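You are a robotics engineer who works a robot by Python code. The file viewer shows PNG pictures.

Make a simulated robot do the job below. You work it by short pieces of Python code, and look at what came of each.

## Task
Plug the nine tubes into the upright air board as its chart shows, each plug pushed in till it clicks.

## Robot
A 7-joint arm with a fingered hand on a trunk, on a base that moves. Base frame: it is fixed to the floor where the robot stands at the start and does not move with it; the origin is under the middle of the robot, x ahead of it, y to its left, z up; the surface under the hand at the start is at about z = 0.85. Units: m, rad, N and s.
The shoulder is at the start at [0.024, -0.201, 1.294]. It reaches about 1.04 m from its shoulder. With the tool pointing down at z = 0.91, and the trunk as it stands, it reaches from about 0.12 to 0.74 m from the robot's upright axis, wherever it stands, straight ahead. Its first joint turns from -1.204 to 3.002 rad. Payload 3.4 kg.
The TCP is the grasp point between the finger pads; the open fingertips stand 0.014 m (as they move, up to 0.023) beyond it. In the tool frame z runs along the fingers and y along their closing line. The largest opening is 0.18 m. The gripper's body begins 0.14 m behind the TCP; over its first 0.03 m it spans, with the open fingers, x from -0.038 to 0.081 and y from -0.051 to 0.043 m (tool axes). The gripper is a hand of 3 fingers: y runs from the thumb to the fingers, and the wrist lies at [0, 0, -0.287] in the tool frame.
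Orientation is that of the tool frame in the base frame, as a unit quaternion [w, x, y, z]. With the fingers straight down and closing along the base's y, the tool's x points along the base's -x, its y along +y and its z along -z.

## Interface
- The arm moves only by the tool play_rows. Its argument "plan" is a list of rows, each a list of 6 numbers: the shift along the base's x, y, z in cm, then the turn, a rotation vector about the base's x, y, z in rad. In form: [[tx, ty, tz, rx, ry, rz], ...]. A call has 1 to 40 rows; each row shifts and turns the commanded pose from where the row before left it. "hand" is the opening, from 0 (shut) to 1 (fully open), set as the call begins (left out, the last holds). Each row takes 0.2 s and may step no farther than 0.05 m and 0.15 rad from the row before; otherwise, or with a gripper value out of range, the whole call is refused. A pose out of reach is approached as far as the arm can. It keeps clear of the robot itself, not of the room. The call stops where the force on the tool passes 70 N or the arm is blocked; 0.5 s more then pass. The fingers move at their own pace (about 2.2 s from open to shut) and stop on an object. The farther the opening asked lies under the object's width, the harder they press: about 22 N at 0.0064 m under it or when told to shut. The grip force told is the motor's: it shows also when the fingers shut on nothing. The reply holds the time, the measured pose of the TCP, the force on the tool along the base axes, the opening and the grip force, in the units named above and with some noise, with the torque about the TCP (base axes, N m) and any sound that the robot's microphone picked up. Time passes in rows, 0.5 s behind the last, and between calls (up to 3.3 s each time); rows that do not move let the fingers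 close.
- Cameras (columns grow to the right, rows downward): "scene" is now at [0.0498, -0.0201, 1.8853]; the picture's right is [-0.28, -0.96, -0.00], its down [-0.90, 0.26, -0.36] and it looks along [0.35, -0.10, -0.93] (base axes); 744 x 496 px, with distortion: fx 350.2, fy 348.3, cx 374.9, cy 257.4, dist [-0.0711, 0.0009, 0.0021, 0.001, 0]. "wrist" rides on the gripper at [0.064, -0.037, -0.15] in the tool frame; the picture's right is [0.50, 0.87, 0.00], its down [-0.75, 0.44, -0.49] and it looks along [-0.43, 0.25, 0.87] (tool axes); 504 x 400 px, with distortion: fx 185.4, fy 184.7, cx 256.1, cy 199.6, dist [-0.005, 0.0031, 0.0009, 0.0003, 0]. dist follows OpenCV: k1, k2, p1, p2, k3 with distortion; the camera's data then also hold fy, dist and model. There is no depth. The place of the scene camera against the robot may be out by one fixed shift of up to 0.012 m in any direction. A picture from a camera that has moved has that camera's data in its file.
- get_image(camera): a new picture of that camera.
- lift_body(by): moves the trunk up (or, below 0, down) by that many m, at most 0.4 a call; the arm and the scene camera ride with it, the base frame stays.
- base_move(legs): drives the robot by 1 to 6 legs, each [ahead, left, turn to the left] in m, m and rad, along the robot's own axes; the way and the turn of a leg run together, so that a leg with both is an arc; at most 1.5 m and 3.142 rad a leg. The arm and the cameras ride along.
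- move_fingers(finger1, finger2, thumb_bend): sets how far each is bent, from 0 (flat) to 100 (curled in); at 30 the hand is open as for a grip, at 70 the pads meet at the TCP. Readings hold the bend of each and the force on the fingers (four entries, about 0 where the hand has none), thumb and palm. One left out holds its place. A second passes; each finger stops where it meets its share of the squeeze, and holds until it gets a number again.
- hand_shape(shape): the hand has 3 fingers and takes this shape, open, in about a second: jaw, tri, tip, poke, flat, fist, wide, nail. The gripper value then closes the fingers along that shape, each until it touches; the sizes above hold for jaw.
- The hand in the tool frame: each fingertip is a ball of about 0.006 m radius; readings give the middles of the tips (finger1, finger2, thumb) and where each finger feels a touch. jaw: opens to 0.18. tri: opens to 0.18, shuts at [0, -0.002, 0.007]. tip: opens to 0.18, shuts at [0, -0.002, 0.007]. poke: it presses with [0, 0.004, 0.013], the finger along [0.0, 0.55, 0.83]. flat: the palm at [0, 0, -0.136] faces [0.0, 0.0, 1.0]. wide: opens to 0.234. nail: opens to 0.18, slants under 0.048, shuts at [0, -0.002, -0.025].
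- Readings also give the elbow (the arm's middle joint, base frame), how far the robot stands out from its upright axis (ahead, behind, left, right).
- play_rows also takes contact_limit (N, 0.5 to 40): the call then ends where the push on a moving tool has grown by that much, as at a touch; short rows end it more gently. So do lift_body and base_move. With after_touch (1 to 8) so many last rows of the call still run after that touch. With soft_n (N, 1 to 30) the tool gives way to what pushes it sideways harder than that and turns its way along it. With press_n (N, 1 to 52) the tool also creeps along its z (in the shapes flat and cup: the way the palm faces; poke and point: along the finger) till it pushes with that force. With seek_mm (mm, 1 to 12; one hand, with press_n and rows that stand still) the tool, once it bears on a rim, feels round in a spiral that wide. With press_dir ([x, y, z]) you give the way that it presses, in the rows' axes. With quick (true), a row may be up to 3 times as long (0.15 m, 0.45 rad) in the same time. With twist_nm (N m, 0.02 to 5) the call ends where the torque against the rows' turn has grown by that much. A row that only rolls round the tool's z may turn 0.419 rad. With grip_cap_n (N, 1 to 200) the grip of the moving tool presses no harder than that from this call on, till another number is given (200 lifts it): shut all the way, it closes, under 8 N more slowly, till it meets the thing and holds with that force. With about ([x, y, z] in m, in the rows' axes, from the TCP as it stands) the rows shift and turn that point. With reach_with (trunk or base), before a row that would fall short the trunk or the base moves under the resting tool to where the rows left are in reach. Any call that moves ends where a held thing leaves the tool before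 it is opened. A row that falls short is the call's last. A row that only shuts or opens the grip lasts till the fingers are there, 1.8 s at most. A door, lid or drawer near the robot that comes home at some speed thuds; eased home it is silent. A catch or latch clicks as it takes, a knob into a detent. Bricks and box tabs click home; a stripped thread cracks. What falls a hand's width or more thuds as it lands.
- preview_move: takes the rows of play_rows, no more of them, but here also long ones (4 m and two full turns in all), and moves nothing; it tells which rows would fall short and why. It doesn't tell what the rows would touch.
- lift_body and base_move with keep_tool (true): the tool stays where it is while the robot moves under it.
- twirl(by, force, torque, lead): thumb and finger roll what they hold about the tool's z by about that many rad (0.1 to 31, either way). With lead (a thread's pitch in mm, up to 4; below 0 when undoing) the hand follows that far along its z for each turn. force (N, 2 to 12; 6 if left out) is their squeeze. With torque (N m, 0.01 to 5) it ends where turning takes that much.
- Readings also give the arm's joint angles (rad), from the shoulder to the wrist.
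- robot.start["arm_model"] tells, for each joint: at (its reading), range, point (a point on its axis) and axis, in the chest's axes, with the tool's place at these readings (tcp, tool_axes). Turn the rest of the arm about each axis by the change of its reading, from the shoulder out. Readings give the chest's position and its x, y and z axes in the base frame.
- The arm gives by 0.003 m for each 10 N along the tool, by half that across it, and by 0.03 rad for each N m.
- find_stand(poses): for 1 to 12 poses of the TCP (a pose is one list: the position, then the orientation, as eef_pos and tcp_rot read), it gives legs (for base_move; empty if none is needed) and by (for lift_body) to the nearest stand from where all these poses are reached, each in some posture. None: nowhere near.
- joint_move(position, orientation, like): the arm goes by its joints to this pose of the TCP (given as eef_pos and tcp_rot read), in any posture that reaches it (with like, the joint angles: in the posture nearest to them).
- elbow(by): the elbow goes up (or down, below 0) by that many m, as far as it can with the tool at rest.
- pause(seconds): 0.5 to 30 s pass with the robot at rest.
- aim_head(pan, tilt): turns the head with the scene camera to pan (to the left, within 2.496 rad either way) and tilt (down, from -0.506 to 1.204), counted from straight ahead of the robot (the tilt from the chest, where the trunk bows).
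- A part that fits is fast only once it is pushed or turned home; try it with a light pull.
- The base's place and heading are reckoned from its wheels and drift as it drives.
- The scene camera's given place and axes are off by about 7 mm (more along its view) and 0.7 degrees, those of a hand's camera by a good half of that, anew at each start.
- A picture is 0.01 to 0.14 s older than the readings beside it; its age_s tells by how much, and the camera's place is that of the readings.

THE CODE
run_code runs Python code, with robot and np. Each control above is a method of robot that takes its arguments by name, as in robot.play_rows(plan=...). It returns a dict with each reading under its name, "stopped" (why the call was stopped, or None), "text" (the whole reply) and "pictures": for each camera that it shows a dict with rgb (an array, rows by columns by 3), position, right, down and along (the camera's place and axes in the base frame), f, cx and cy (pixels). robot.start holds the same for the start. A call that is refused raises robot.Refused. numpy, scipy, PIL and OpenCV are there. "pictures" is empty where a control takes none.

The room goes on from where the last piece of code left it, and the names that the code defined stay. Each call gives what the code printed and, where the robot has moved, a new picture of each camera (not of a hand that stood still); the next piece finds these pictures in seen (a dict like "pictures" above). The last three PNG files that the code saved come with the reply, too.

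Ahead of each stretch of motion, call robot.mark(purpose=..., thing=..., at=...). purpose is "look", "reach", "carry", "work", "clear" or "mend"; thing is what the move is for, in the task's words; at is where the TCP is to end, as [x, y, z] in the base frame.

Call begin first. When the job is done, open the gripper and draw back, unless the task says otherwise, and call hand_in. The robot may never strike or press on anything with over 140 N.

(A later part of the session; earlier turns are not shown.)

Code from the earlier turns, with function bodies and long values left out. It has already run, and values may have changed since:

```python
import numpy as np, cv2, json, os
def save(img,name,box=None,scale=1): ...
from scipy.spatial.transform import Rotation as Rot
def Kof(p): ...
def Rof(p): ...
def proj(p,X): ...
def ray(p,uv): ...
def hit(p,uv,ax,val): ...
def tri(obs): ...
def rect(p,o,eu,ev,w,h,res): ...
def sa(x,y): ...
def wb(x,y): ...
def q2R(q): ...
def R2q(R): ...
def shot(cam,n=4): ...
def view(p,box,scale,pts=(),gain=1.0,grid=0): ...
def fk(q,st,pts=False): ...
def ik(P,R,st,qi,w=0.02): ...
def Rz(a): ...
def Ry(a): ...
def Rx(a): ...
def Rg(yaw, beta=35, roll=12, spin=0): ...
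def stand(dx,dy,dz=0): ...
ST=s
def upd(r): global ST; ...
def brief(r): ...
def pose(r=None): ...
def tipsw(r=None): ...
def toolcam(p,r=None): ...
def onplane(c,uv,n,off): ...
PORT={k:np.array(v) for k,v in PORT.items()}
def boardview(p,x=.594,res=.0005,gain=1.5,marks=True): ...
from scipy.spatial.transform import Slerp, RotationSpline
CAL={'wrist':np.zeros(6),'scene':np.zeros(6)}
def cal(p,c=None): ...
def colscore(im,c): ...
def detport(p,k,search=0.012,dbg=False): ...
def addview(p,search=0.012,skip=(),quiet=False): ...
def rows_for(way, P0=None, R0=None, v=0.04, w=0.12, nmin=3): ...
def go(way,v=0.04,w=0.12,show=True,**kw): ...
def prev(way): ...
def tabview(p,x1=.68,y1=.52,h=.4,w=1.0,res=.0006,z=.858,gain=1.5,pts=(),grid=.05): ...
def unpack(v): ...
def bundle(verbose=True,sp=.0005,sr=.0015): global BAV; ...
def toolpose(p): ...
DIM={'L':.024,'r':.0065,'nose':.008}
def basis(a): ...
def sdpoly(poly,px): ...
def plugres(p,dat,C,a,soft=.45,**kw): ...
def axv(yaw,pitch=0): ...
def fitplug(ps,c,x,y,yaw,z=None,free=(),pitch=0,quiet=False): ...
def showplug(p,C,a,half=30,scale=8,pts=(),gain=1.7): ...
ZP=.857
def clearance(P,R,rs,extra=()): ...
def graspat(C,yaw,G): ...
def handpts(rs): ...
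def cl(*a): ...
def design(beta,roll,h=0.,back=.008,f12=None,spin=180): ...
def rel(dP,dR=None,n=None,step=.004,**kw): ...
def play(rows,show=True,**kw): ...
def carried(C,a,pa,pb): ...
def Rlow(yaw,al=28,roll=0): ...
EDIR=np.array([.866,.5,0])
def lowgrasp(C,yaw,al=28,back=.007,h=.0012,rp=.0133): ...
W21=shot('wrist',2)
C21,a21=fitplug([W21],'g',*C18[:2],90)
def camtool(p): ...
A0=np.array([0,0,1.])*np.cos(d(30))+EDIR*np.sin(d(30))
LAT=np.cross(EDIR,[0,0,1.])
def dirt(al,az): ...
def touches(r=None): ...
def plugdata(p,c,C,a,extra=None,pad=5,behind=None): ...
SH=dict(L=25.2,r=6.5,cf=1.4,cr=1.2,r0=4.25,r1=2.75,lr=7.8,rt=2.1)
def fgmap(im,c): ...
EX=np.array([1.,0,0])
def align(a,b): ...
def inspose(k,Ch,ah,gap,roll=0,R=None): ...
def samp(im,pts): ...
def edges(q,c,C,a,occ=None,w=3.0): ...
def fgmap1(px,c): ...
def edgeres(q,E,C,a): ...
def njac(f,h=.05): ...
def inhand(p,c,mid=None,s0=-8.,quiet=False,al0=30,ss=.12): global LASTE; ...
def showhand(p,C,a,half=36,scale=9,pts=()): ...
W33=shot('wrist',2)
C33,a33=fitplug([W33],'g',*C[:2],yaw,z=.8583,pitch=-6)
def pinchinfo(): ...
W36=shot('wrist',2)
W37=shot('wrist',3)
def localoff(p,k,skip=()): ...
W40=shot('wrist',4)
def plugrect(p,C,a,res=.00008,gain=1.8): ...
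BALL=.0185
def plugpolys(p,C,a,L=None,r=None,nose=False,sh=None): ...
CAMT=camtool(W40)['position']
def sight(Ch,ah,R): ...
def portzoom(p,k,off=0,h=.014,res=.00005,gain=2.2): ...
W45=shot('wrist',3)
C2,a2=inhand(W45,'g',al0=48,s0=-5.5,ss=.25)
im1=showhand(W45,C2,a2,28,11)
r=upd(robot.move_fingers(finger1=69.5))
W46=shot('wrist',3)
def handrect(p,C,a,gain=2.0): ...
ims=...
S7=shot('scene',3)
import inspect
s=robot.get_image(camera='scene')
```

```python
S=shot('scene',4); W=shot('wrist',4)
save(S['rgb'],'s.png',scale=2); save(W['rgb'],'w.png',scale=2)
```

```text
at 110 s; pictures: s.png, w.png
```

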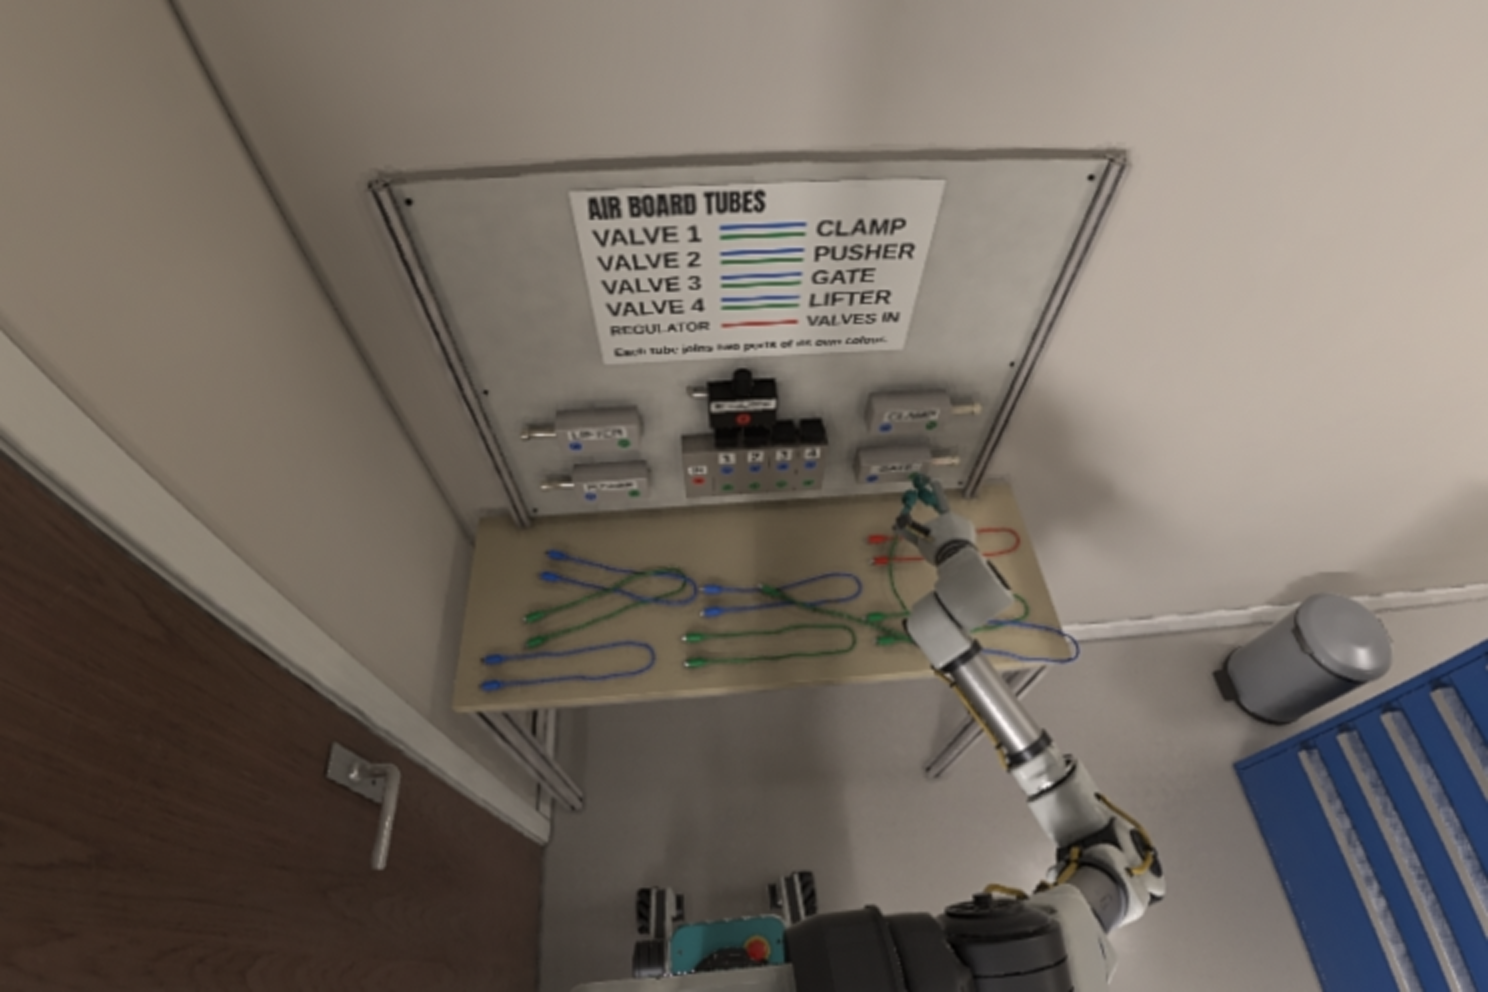

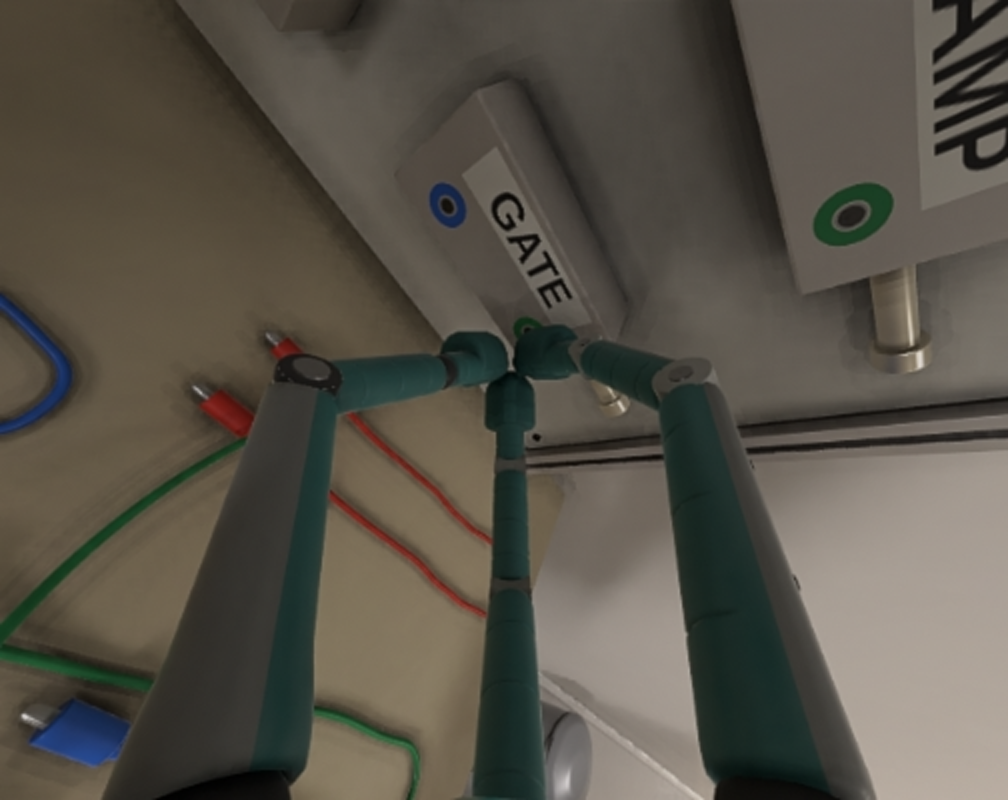

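```python
print(DIM,CAL,EDIR,LAT,A0,CAMT)
C0=np.array([.568,-.245,ZP])
P,R=lowgrasp(C0,-22,36,.006,0)
Ph=P+np.array([-.012,.004,.035])
print(Ph,cl(Ph,R,[.019]*3))
prev([(Ph,R)])
```

```text
{'L': 0.024, 'r': 0.0065, 'nose': 0.008} {'wrist': array([ 0.0016,  0.0022,  0.0011, -0.0144,  0.004 , -0.0061]), 'scene': array([ 0.0032,  0.001 , -0.0045,  0.    , -0.0091,  0.0182])} [0.866 0.5   0.   ] [ 0.5   -0.866  0.   ] [0.433 0.25  0.866] [ 0.0623 -0.034  -0.1501]
[ 0.5488 -0.2381  0.9015] G 32.2 #6
5 every row is in reach
fingertips at the last pose, as now bent (base frame): [[0.558, -0.241, 0.903], [0.548, -0.242, 0.896], [0.552, -0.231, 0.895]]
at 110 s; pictures: scene, wrist
```

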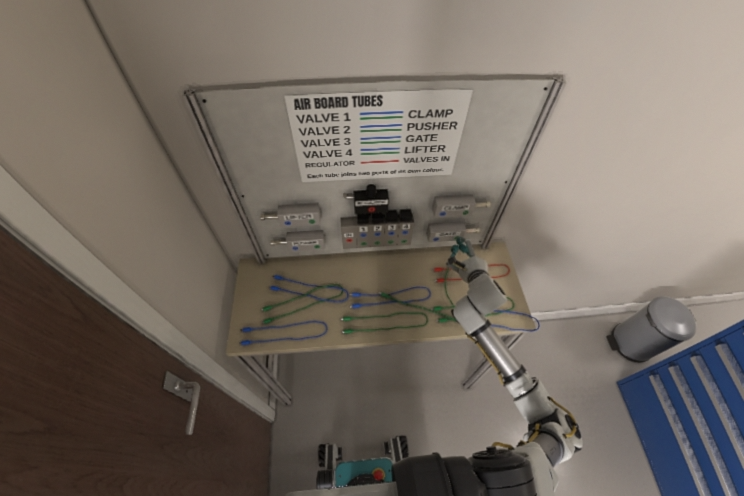

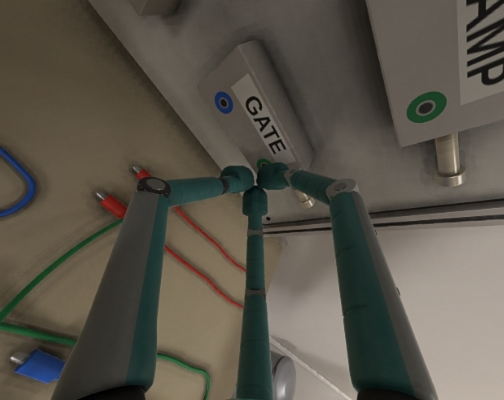

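```python
robot.mark(purpose='mend',thing='green tube plug that slipped',at=Ph.round(3).tolist())
go([(Ph,R)],v=.03,hand=.15)
W=shot('wrist',4);S=shot('scene',4)
save(W['rgb'],'w.png',scale=2)
save(tabview(cal(W),x1=.64,y1=-.14,h=.18,w=.2,res=.00025,grid=.02),'t.png')
```

```text
{'t': 112.1, 'stopped': None, 'eef_pos': [0.5493, -0.2367, 0.9025], 'ft_force': [0.4, -0.8, -0.2], 'moment': [0.02, 0.02, -0.02], 'finger_gap': 0.0268, 'grip_force': 0.1, 'bend': [64.0, 64.0, 64.0], 'finger forces': [0.0, 0.0, 0.0, 0.0, 0.1, 0.0], 'fingertips': [[0.0169, 0.0102, 0.0072], [-0.017, 0.0092, 0.0068], [0.0001, -0.0204, 0.0064]], 'joint angles': [0.302, 0.482, -0.436, 1.759, -0.175, -1.189, 1.981]}
  >> joints allow a turn about the tool's z of: [2.094, -6.283]
  err mm [0.5 1.4 1. ] deg [-0.21 -0.15 -0.08]
at 112 s; pictures: scene, wrist, w.png, t.png
```

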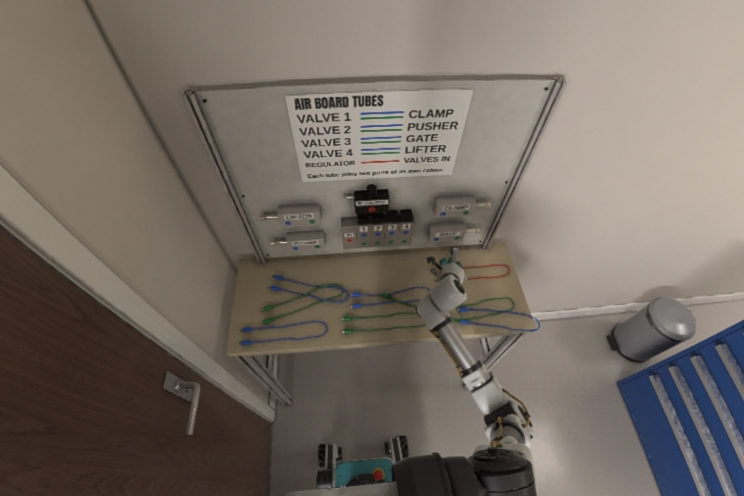

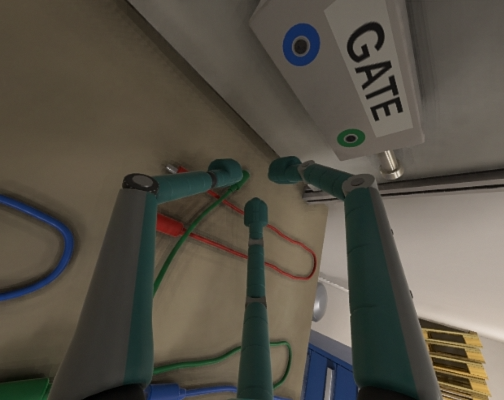

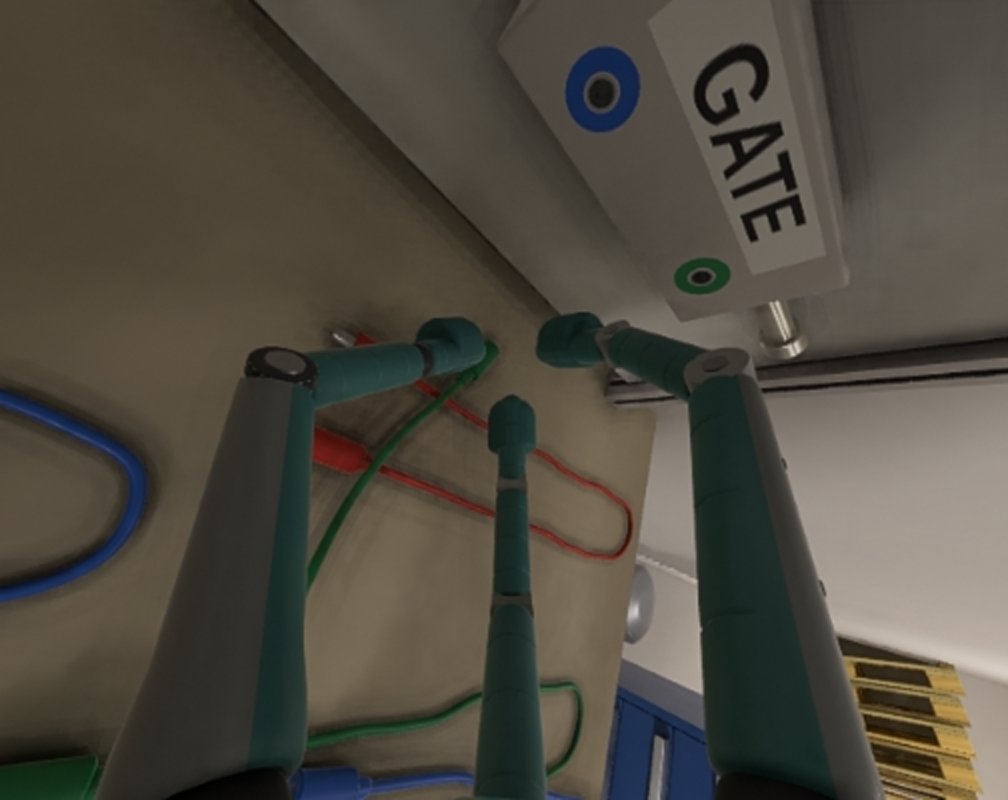

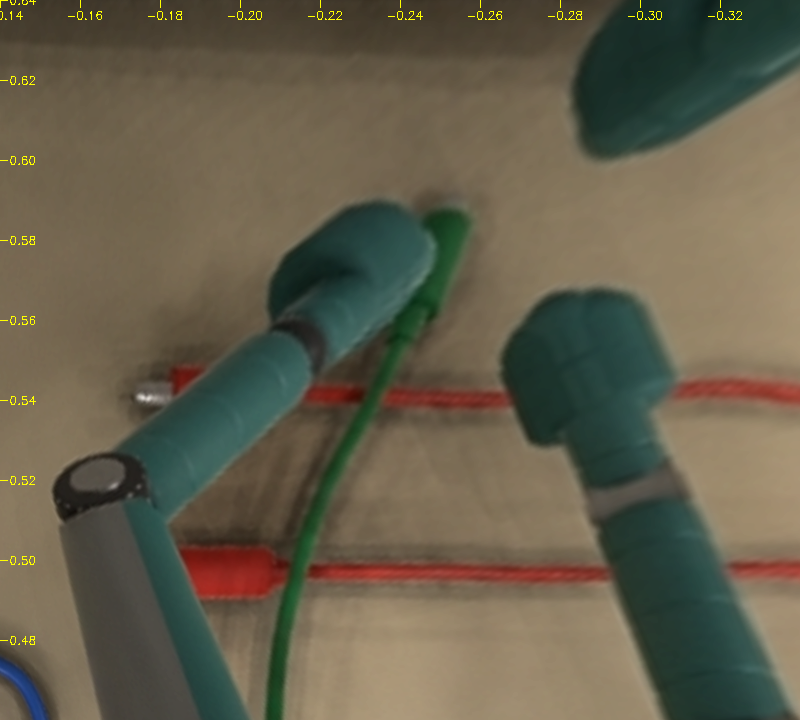

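```python
Pp,Rp=toolpose(W);Pe,Re=pose();print((Pp-Pe)*1e3)
C0=np.array([.5715,-.2465,ZP])
P,R=lowgrasp(C0,-24,33,.007,0)
P1=P+np.array([-.003,.001,.009])
robot.mark(purpose='mend',thing='green tube plug that slipped',at=P.round(3).tolist())
go([(P1+(Pe-Pp),R)],v=.015)
W=shot('wrist',6)
C,a=fitplug([W],'g',C0[0],C0[1],-24)
save(np.hstack([showplug(W,C,a,36,9),view(cal(W),(220,140,292,212),9,gain=1.8)]),'w.png')
save(tabview(cal(W),x1=.61,y1=-.2,h=.09,w=.1,res=.000125,grid=.01),'t.png')
```

```text
[ 0.0869 -0.6189 -0.9911]
{'t': 113.7, 'stopped': None, 'eef_pos': [0.5574, -0.2397, 0.8759], 'ft_force': [-0.6, -0.5, 0.4], 'moment': [0.0, 0.0, 0.06], 'finger_gap': 0.0268, 'grip_force': 0.0, 'bend': [64.0, 64.0, 64.0], 'finger forces': [0.0, 0.0, 0.1, 0.1, 0.1, 0.0], 'fingertips': [[0.0169, 0.0102, 0.0072], [-0.017, 0.0092, 0.0068], [0.0001, -0.0204, 0.0064]], 'joint angles': [0.283, 0.436, -0.438, 1.653, -0.295, -1.082, 2.058]}
  >> joints allow a turn about the tool's z of: [1.92, -6.283]
  err mm [-2.6  1.4 -0.5] deg [ 0.23 -0.08 -0.  ]
plug {'x': 573.3, 'y': -246.0, 'yaw': -19.9} rms 0.145 598
at 114 s; pictures: scene, wrist, w.png, t.png
```

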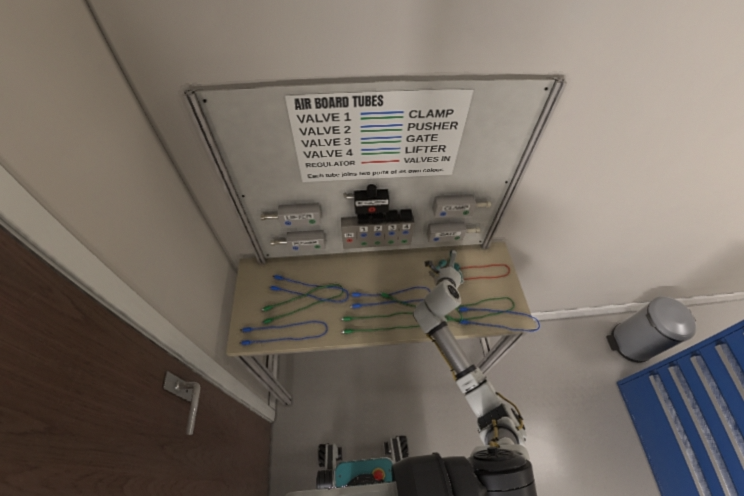

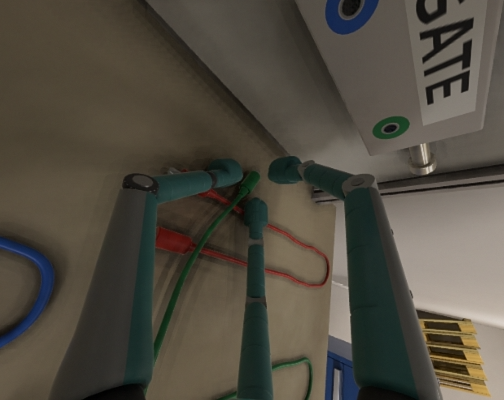

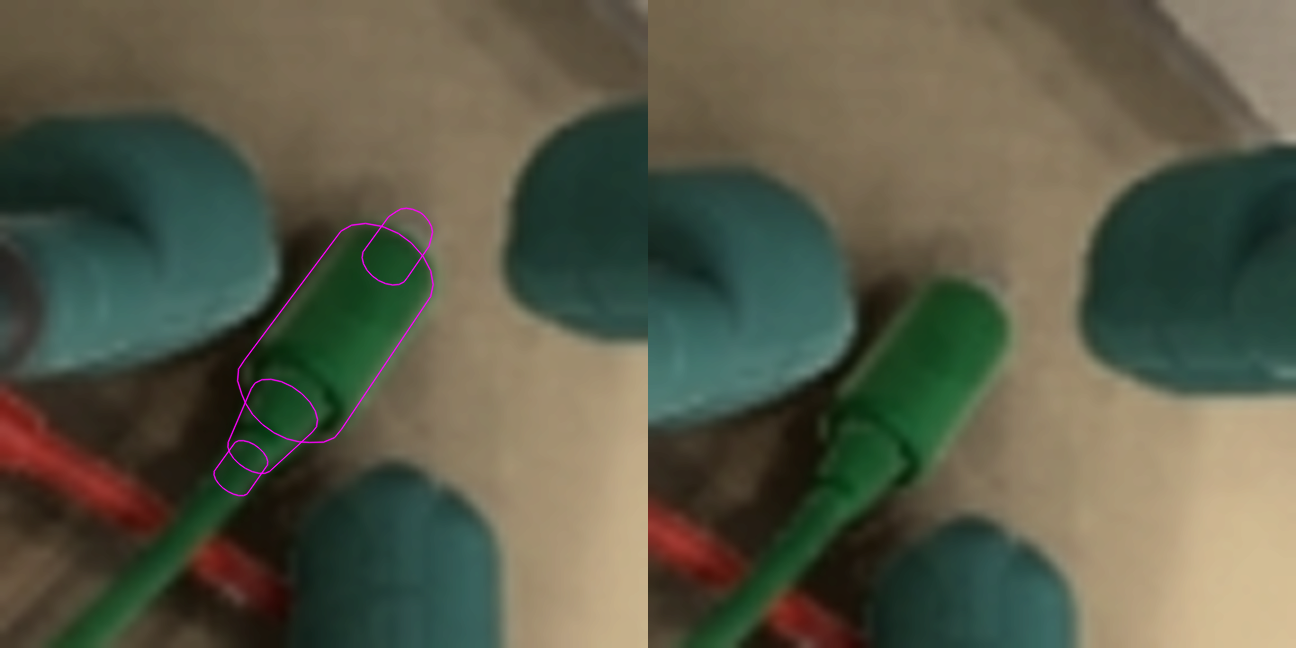

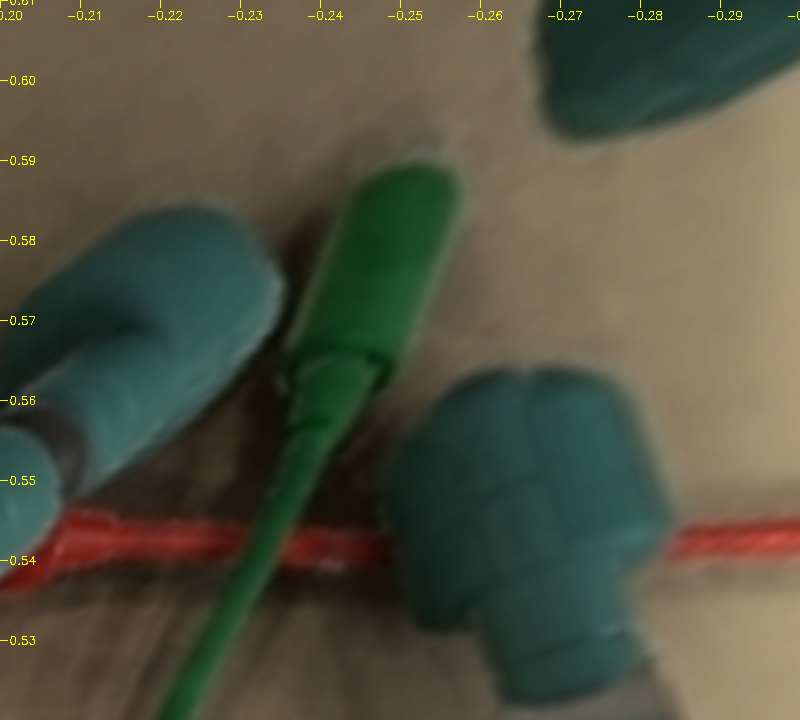

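```python
def gorel(Pt,Rt,W,**kw):
    Pp,Rp=toolpose(W)
    rows=rows_for([(Pt,Rt)],Pp,Rp,v=kw.pop('v',.01),w=kw.pop('w',.1))
    return play(rows,**kw)
C=np.array([.5737,-.2462,ZP])
P,R=lowgrasp(C,-22,33,.0065,-.0005)
gorel(P,R,W,v=.005,hand=.125,contact_limit=6)
W1=shot('wrist',4)
r=play([[0]*6]*3,hand=.075,grip_cap_n=4)
print(touches());pinchinfo()
W2=shot('wrist',4)
save(np.hstack([view(cal(w),(220,140,292,212),9,gain=1.8) for w in (W1,W2)]),'w.png')
```

```text
{'t': 115.6, 'stopped': None, 'eef_pos': [0.5644, -0.2426, 0.8678], 'ft_force': [0.3, 0.6, 4.1], 'moment': [0.14, 0.08, -0.02], 'finger_gap': 0.0231, 'grip_force': 0.1, 'bend': [65.0, 65.0, 65.0], 'finger forces': [0.0, 0.0, 0.0, 0.0, 3.6, 0.0], 'fingertips': [[0.015, 0.0091, 0.0068], [-0.0152, 0.0078, 0.0074], [-0.0004, -0.0168, 0.0073]], 'joint angles': [0.288, 0.45, -0.438, 1.623, -0.265, -1.03, 2.037]}
  >> touch: [-, -, [-0.0063, -0.0388, -0.0255]]
  >> joints allow a turn about the tool's z of: [2.094, -6.283]
{'t': 117.2, 'stopped': None, 'eef_pos': [0.5642, -0.2437, 0.8666], 'ft_force': [1.7, 0.3, 3.6], 'moment': [0.13, 0.07, -0.06], 'finger_gap': 0.0164, 'grip_force': 4.5, 'bend': [70.0, 68.0, 66.0], 'finger forces': [0.3, 2.8, 0.1, 0.1, 5.6, 0.2], 'fingertips': [[0.0057, 0.0028, 0.0056], [-0.0108, 0.0084, 0.0059], [0.0009, -0.0121, 0.0057]], 'joint angles': [0.286, 0.45, -0.438, 1.623, -0.267, -1.026, 2.035]}
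  >> mean force: [0.51, 0.24, 3.03]
  >> touch: [-, [-0.0076, 0.0032, 0.0055], [-0.0055, -0.0352, -0.0265]]
  >> joints allow a turn about the tool's z of: [2.094, -6.283]
[None, array([-0.0076,  0.0032,  0.0055]), array([-0.0055, -0.0352, -0.0265])]
  pinch: centres 23.6 touches 50.0 offset e -8.5 z -16.3 F [0.3, 2.8, 0.1, 0.1, 5.6, 0.2]
at 117 s; pictures: scene, wrist, w.png
```

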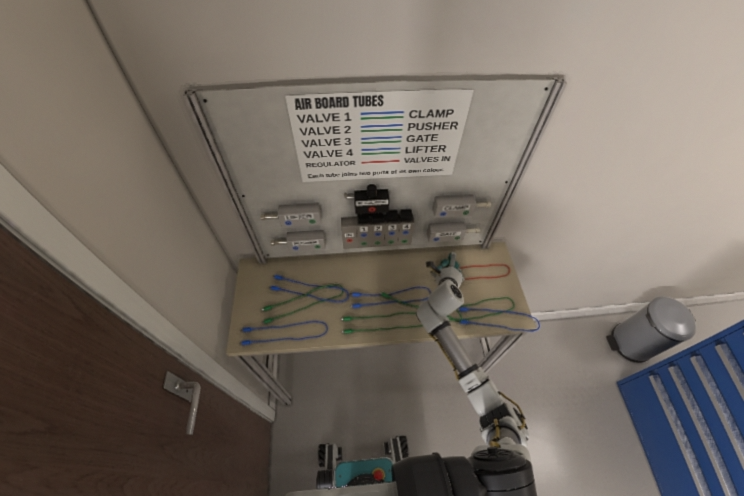

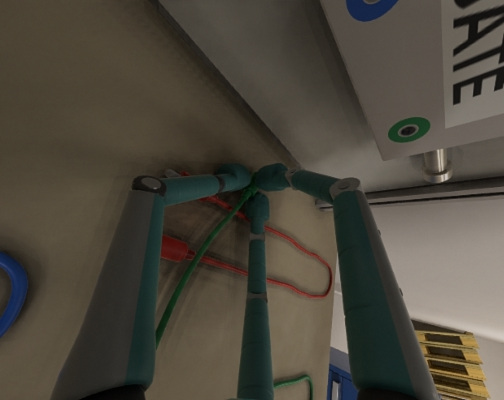

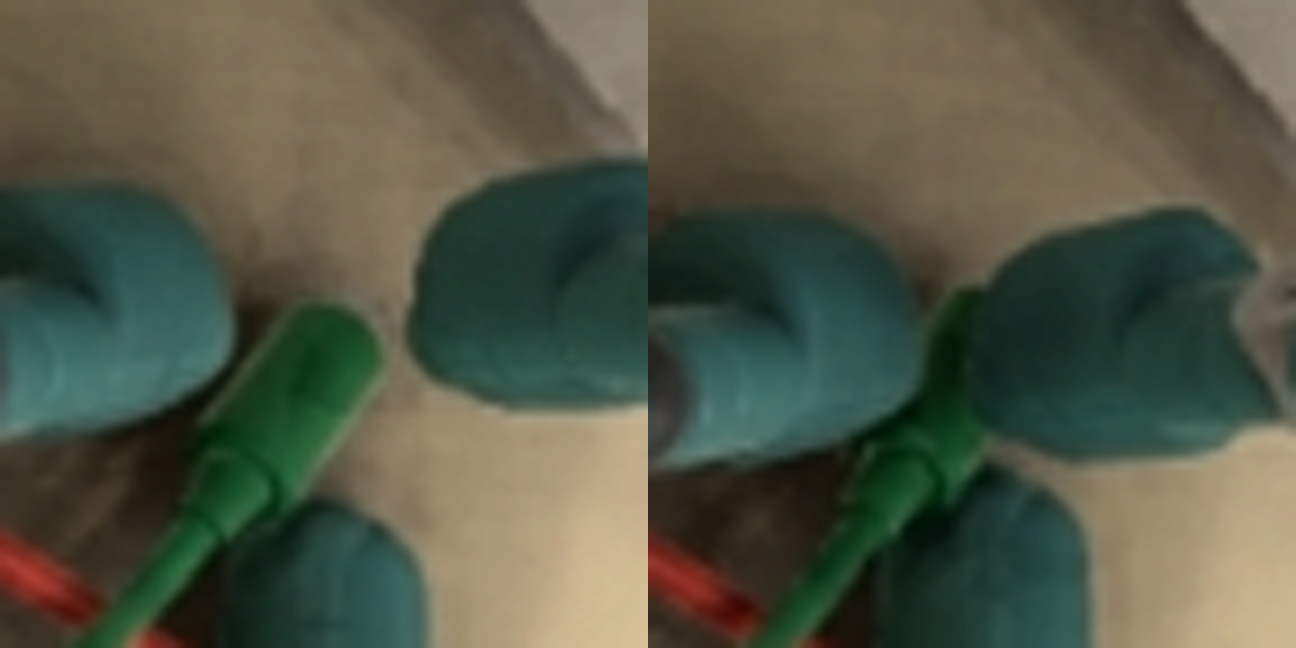

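```python
r=upd(robot.move_fingers(finger1=64));brief(r)
W1=shot('wrist',6);Pg0,Rg0=toolpose(W1)
Ct,at=fitplug([W1],'g',.5737,-.2462,-22)
robot.mark(purpose='carry',thing='green tube plug to GATE',at=[.55,-.25,.985])
r=play(rel([-.004,0,.012],n=4));pinchinfo()
W2=shot('wrist',6)
Ch,ah=inhand(W2,'g',s0=-6.,ss=.25,al0=33)
save(np.hstack([showplug(W1,Ct,at,36,9),showhand(W2,Ch,ah)]),'w.png')
```

```text
{'t': 118.1, 'stopped': None, 'eef_pos': [0.5642, -0.2436, 0.8666], 'ft_force': [0.6, 0.1, 4.0], 'moment': [0.1, 0.09, -0.08], 'finger_gap': 0.0089, 'grip_force': 4.2, 'bend': [66.0, 68.0, 66.0], 'finger forces': [0.0, 2.4, 0.0, 0.0, 5.5, 0.1], 'fingertips': [[0.0127, 0.007, 0.0071], [-0.0103, 0.007, 0.0056], [0.0004, -0.0135, 0.0067]], 'joint angles': [0.286, 0.45, -0.438, 1.623, -0.265, -1.028, 2.035]}
  >> mean force: [1.1, 0.56, 2.64]
  >> touch: [-, [-0.008, 0.0033, 0.0063], [-0.0063, -0.0353, -0.0267]]
plug {'x': 573.4, 'y': -244.0, 'yaw': -15.2} rms 0.172 465
{'t': 119.3, 'stopped': None, 'eef_pos': [0.5612, -0.2445, 0.8767], 'ft_force': [-0.5, 0.1, -0.3], 'moment': [0.01, 0.03, 0.01], 'finger_gap': 0.0133, 'grip_force': 2.2, 'bend': [64.0, 68.0, 66.0], 'finger forces': [0.0, 2.3, 0.0, 0.0, 2.2, 0.0], 'fingertips': [[0.0168, 0.0106, 0.0069], [-0.0103, 0.007, 0.0056], [0.0004, -0.0135, 0.0067]], 'joint angles': [0.284, 0.469, -0.445, 1.658, -0.255, -1.056, 2.035]}
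  >> touch: [-, [-0.0088, 0.0031, 0.0062], [-0.0023, -0.0092, 0.0067]]
  >> joints allow a turn about the tool's z of: [2.094, -6.283]
  pinch: centres 23.2 touches 13.9 offset e -0.4 z 0.3 F [0.0, 2.3, 0.0, 0.0, 2.2, 0.0]
inhand C [-2.  -2.3 12.6] al 33.5 az 5.5 pinch at -7.1 off [ 0.2  0.6 -0.2] tip [ 9.3  1.8 30.4] rms 0.44 n 48
at 119 s; pictures: scene, wrist, w.png
```

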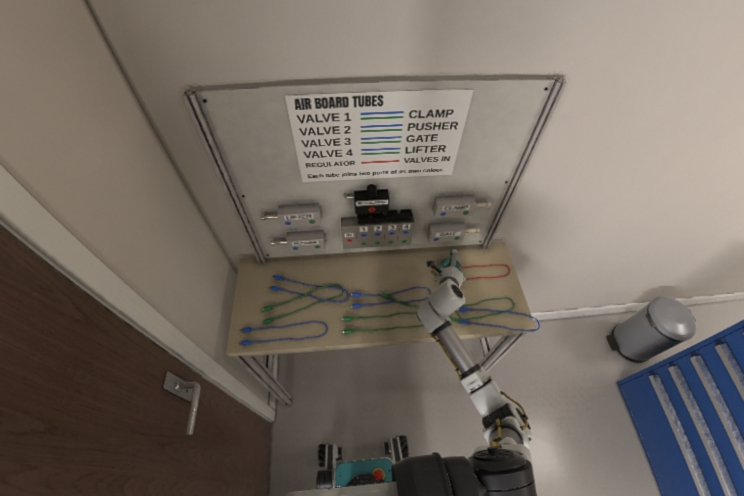

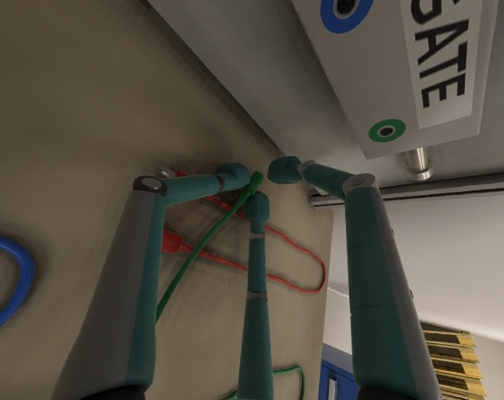

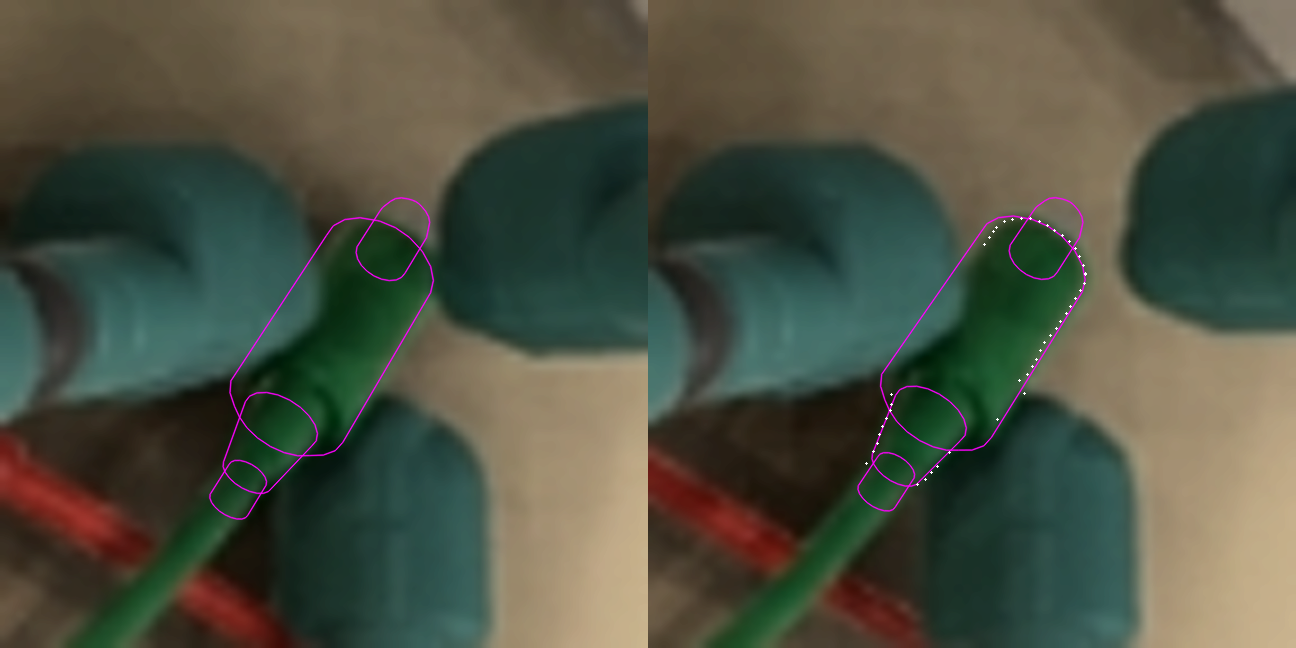

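```python
print(SH)
def rims(q,C,a,prof=None):
    a,u,v=basis(a);th=np.linspace(0,2*np.pi,48,endpoint=False);ring=np.outer(np.cos(th),u)+np.outer(np.sin(th),v)
    return [proj(q,C+s*1e-3*a+r*1e-3*ring) for s,r in (prof or [(12.5,6.5),(-12.5,6.5),(-12.5,4.1),(-20,2.7),(18.5,3)])]
def zoomg(q,c,half=22,scale=20,lo=10,hi=125,ch=None):
    x0,y0=int(c[0]-half),int(c[1]-half);im=q['rgb'][y0:y0+2*half,x0:x0+2*half].astype(np.float32)
    im=cv2.resize(im,None,fx=scale,fy=scale,interpolation=cv2.INTER_LANCZOS4)
    if ch=='y': im=np.repeat((im@np.array([.3,.59,.11],np.float32))[...,None],3,2)
    im=(np.clip((im-lo)/(hi-lo),0,1)**.8*255).astype(np.uint8)
    return np.ascontiguousarray(im),(lambda uv:(np.array(uv)-[x0,y0]+.5)*scale-.5)
def drawrims(p,C,a,**kw):
    q=cal(p);im,f=zoomg(q,proj(q,C),**kw)
    for rg in rims(q,C,a):
        for pt in f(rg): cv2.circle(im,(int(round(pt[0])),int(round(pt[1]))),1,(255,0,255),-1)
    return im
P2,R2=toolpose(W2)
Cw,aw=fitplug([W],'g',.5737,-.2462,-22)
save(np.hstack([drawrims(W,Cw,aw,ch='y',scale=14),drawrims(W1,Ct,at,ch='y',scale=14),drawrims(W2,P2+R2@Ch,R2@ah,ch='y',scale=14)]),'w.png')
```

```text
{'L': 25.0, 'r': 6.5, 'cf': 0.7, 'cr': 1.4, 'r0': 4.1, 'r1': 2.7, 'lr': 7.5, 'rt': 2.1}
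plug {'x': 573.3, 'y': -246.0, 'yaw': -19.9} rms 0.145 598
at 119 s; pictures: w.png
```

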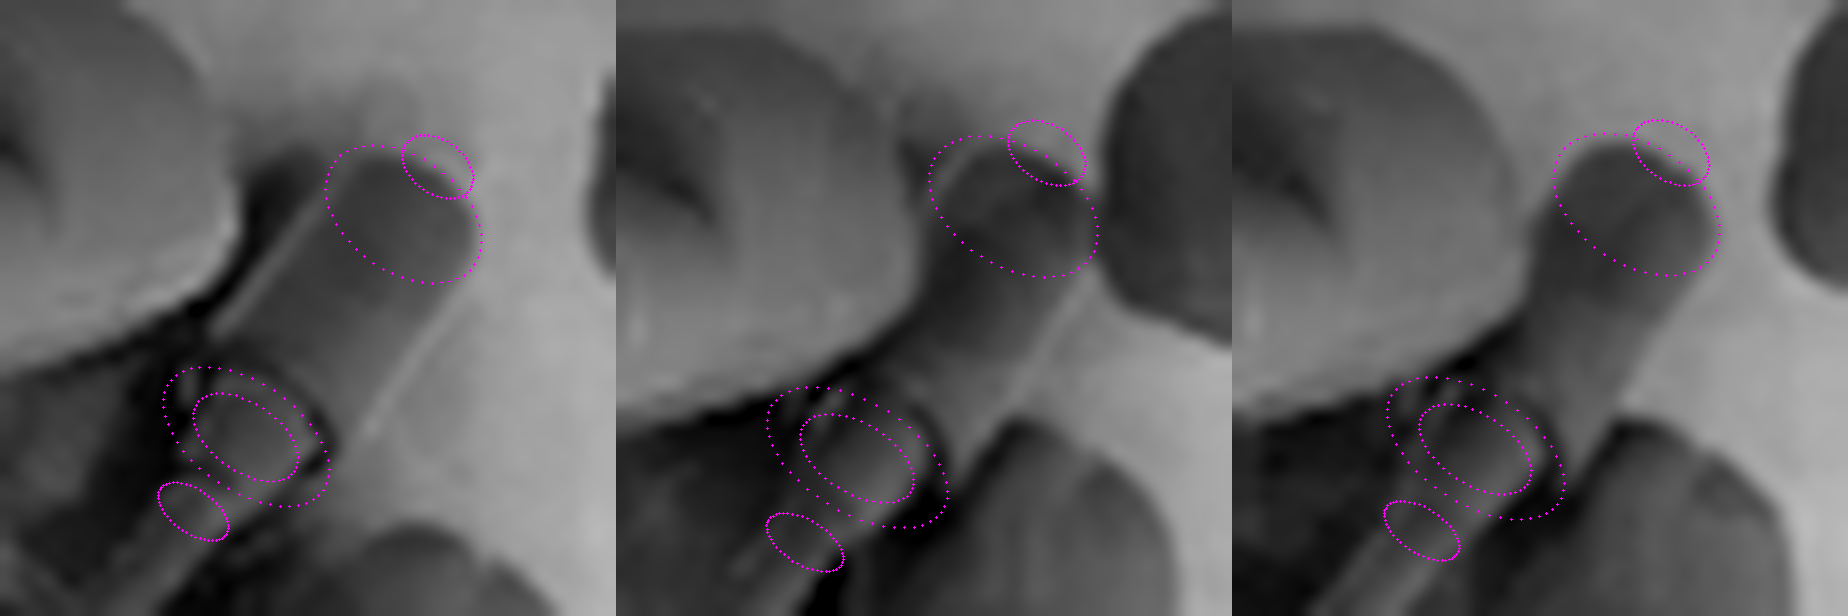

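```python
def Rins(ah,al=None,roll=0):
    R=Rlow(0,30,roll);return align(R@ah,EX)@R
def ballpose(Ch,ah,R,B): return B-R@(Ch+BALL*ah)
Ri=Rins(ah);sv=sight(Ch,ah,Ri);print(sv)
Bt=PORT['Gg']-.001*EX-.013*sv
Pi=ballpose(Ch,ah,Ri,Bt);P,R=pose()
Pm=np.array([Pi[0]-.008,(P[1]+Pi[1])/2,.93])
print(Pi,cl(Pi,Ri,[.02,.013,.013]))
robot.mark(purpose='carry',thing='green tube plug to GATE green port',at=Pi.round(3).tolist())
go([(Pm,Slerp([0,1],Rot.from_matrix([R,Ri]))(.55).as_matrix()),(Pi,Ri)],v=.015,w=.06);pinchinfo()
def look(k,c,s0=-7.,n=6,name='w.png',al0=33):
    global W,Ch,ah,OFF,Pp,Rp
    W=shot('wrist',n);Pp,Rp=toolpose(W)
    Ch,ah=inhand(W,c,s0=s0,ss=.25,al0=al0)
    OFF=localoff(W,k);t=detport(cal(W),k,.006)
    print('local off',(OFF*1e3).round(1),'own',None if t is None else ((t[1]-PORT[k])*1e3).round(1))
    B=Pp+Rp@(Ch+BALL*ah);aw=Rp@ah
    print('ball-port',((B-PORT[k]-OFF)*1e3).round(1),'plug yaw %.1f pitch %.1f'%(np.rad2deg(np.arctan2(aw[1],aw[0])),np.rad2deg(np.arcsin(aw[2]))))
    q=cal(W);im,f=zoomg(q,proj(q,Pp+Rp@(Ch+.008*ah)),26,14,5,140)
    im2=im.copy()
    for rg in rims(q,Pp+Rp@Ch,aw):
        for pt in f(rg): cv2.circle(im2,(int(round(pt[0])),int(round(pt[1]))),1,(255,0,255),-1)
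    for rg in rims(q,PORT[k]+OFF,EX,[(0,3.3),(0,9.5)]):
        for pt in f(rg): cv2.circle(im2,(int(round(pt[0])),int(round(pt[1]))),1,(255,255,0),-1)
    save(np.hstack([im,im2]),name)
look('Gg','g')
```

```text
[ 0.6645 -0.3725 -0.6479]
[ 0.5526 -0.2445  0.9924] G 13.1 #0
{'t': 121.8, 'stopped': None, 'eef_pos': [0.552, -0.2436, 0.9937], 'ft_force': [0.4, -0.2, -0.2], 'moment': [0.0, 0.03, 0.0], 'finger_gap': 0.0134, 'grip_force': 2.4, 'bend': [64.0, 68.0, 66.0], 'finger forces': [0.0, 2.3, 0.0, 0.0, 2.2, 0.0], 'fingertips': [[0.0168, 0.0106, 0.0069], [-0.0103, 0.007, 0.0056], [0.0004, -0.0135, 0.0067]], 'joint angles': [0.332, 0.745, -0.396, 1.962, 0.22, -1.105, 1.775]}
  >> touch: [-, [-0.0075, 0.0031, 0.0074], [-0.003, -0.0089, 0.0066]]
  >> joints allow a turn about the tool's z of: [2.618, -5.934]
  err mm [-0.6  0.9  1.3] deg [0.05 0.37 0.15]
  pinch: centres 23.2 touches 12.8 offset e -0.1 z 0.9 F [0.0, 2.3, 0.0, 0.0, 2.2, 0.0]
inhand C [-1.6 -1.7 14.2] al 31.7 az 2.7 pinch at -8.2 off [ 0.2  0.6 -0.3] tip [ 8.7  3.1 32.5] rms 0.60 n 54
    Cg [ 0.  -1.   0.8]    Gb [ 0.  -0.7  0.2]
local off [ 0.  -0.8  0.4] own None
ball-port [-9.3  5.4  8.4] plug yaw -2.8 pitch -2.0
at 122 s; pictures: scene, wrist, w.png
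```

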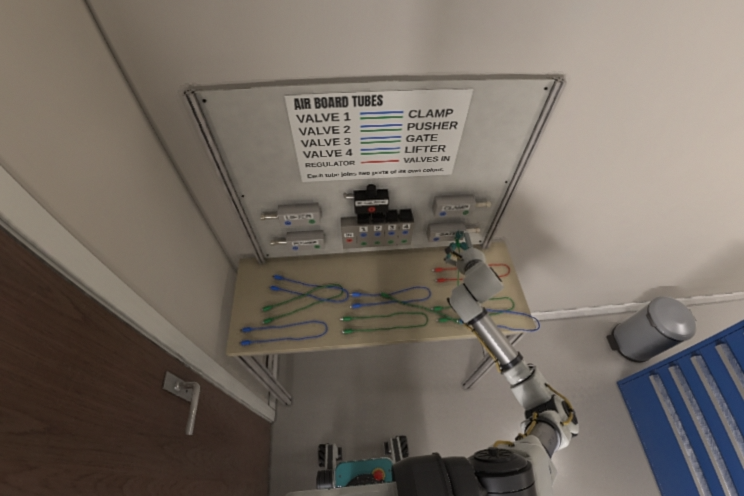

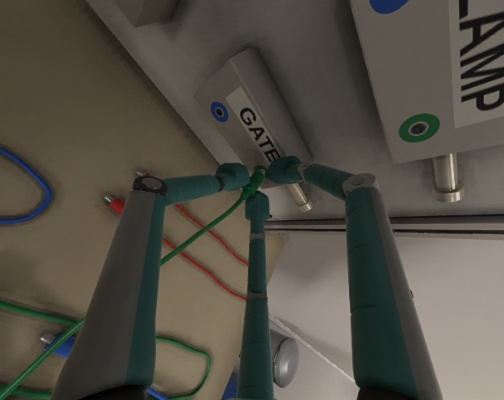

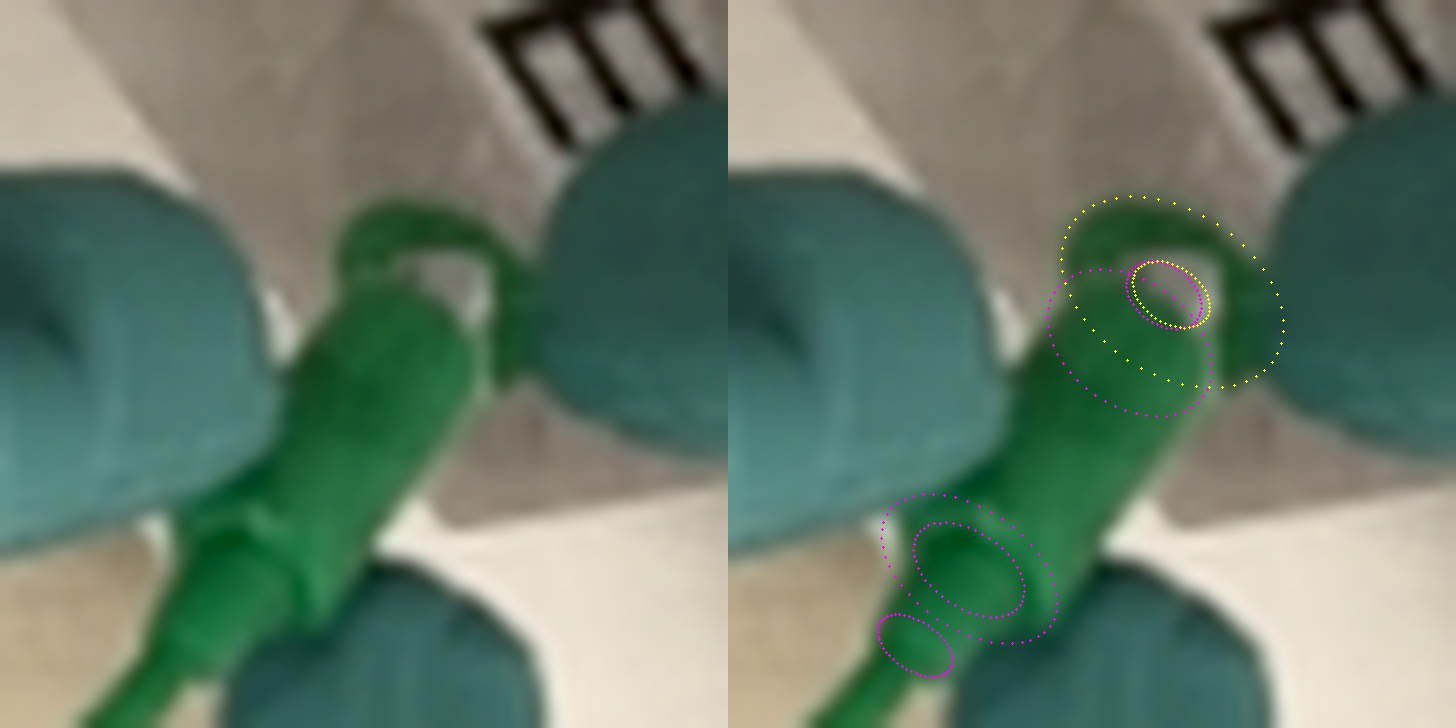

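```python
W3=W;Ch3,ah3=Ch.copy(),ah.copy()
B=Pp+Rp@(Ch+BALL*ah);dP=PORT['Gg']+OFF-.0015*EX-B;print(dP*1e3)
robot.mark(purpose='work',thing='green plug into GATE green port',at=(pose()[0]+dP+.008*EX).round(3).tolist())
play(rel(dP,n=4),contact_limit=2);pinchinfo()
look('Gg','g')
```

```text
[ 7.7575 -5.3745 -8.3634]
{'t': 123.2, 'stopped': None, 'eef_pos': [0.5595, -0.251, 0.9845], 'ft_force': [-1.1, -0.3, -0.5], 'moment': [0.02, -0.04, 0.0], 'finger_gap': 0.0134, 'grip_force': 2.5, 'bend': [64.0, 68.0, 66.0], 'finger forces': [0.0, 2.2, 0.1, 0.0, 2.4, 0.0], 'fingertips': [[0.0168, 0.0106, 0.0069], [-0.0103, 0.007, 0.0056], [0.0004, -0.0135, 0.0067]], 'joint angles': [0.339, 0.74, -0.398, 1.922, 0.225, -1.075, 1.761]}
  >> touch: [-, [-0.0078, 0.0029, 0.0074], [-0.0024, -0.009, 0.0069]]
  >> joints allow a turn about the tool's z of: [2.618, -6.109]
  pinch: centres 23.2 touches 13.1 offset e -0.0 z 1.0 F [0.0, 2.2, 0.1, 0.0, 2.4, 0.0]
inhand C [-2.1 -2.  14.4] al 27.8 az 2.4 pinch at -7.9 off [ 0.4  0.5 -0.3] tip [ 7.   2.3 33.4] rms 0.47 n 44
    Cg [0.  0.2 0.7]    Gb [ 0.  -0.3  0.5]
local off [ 0.  -0.1  0.6] own None
ball-port [-0.8 -1.  -1.6] plug yaw -3.1 pitch -6.0
at 123 s; pictures: scene, wrist, w.png
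```

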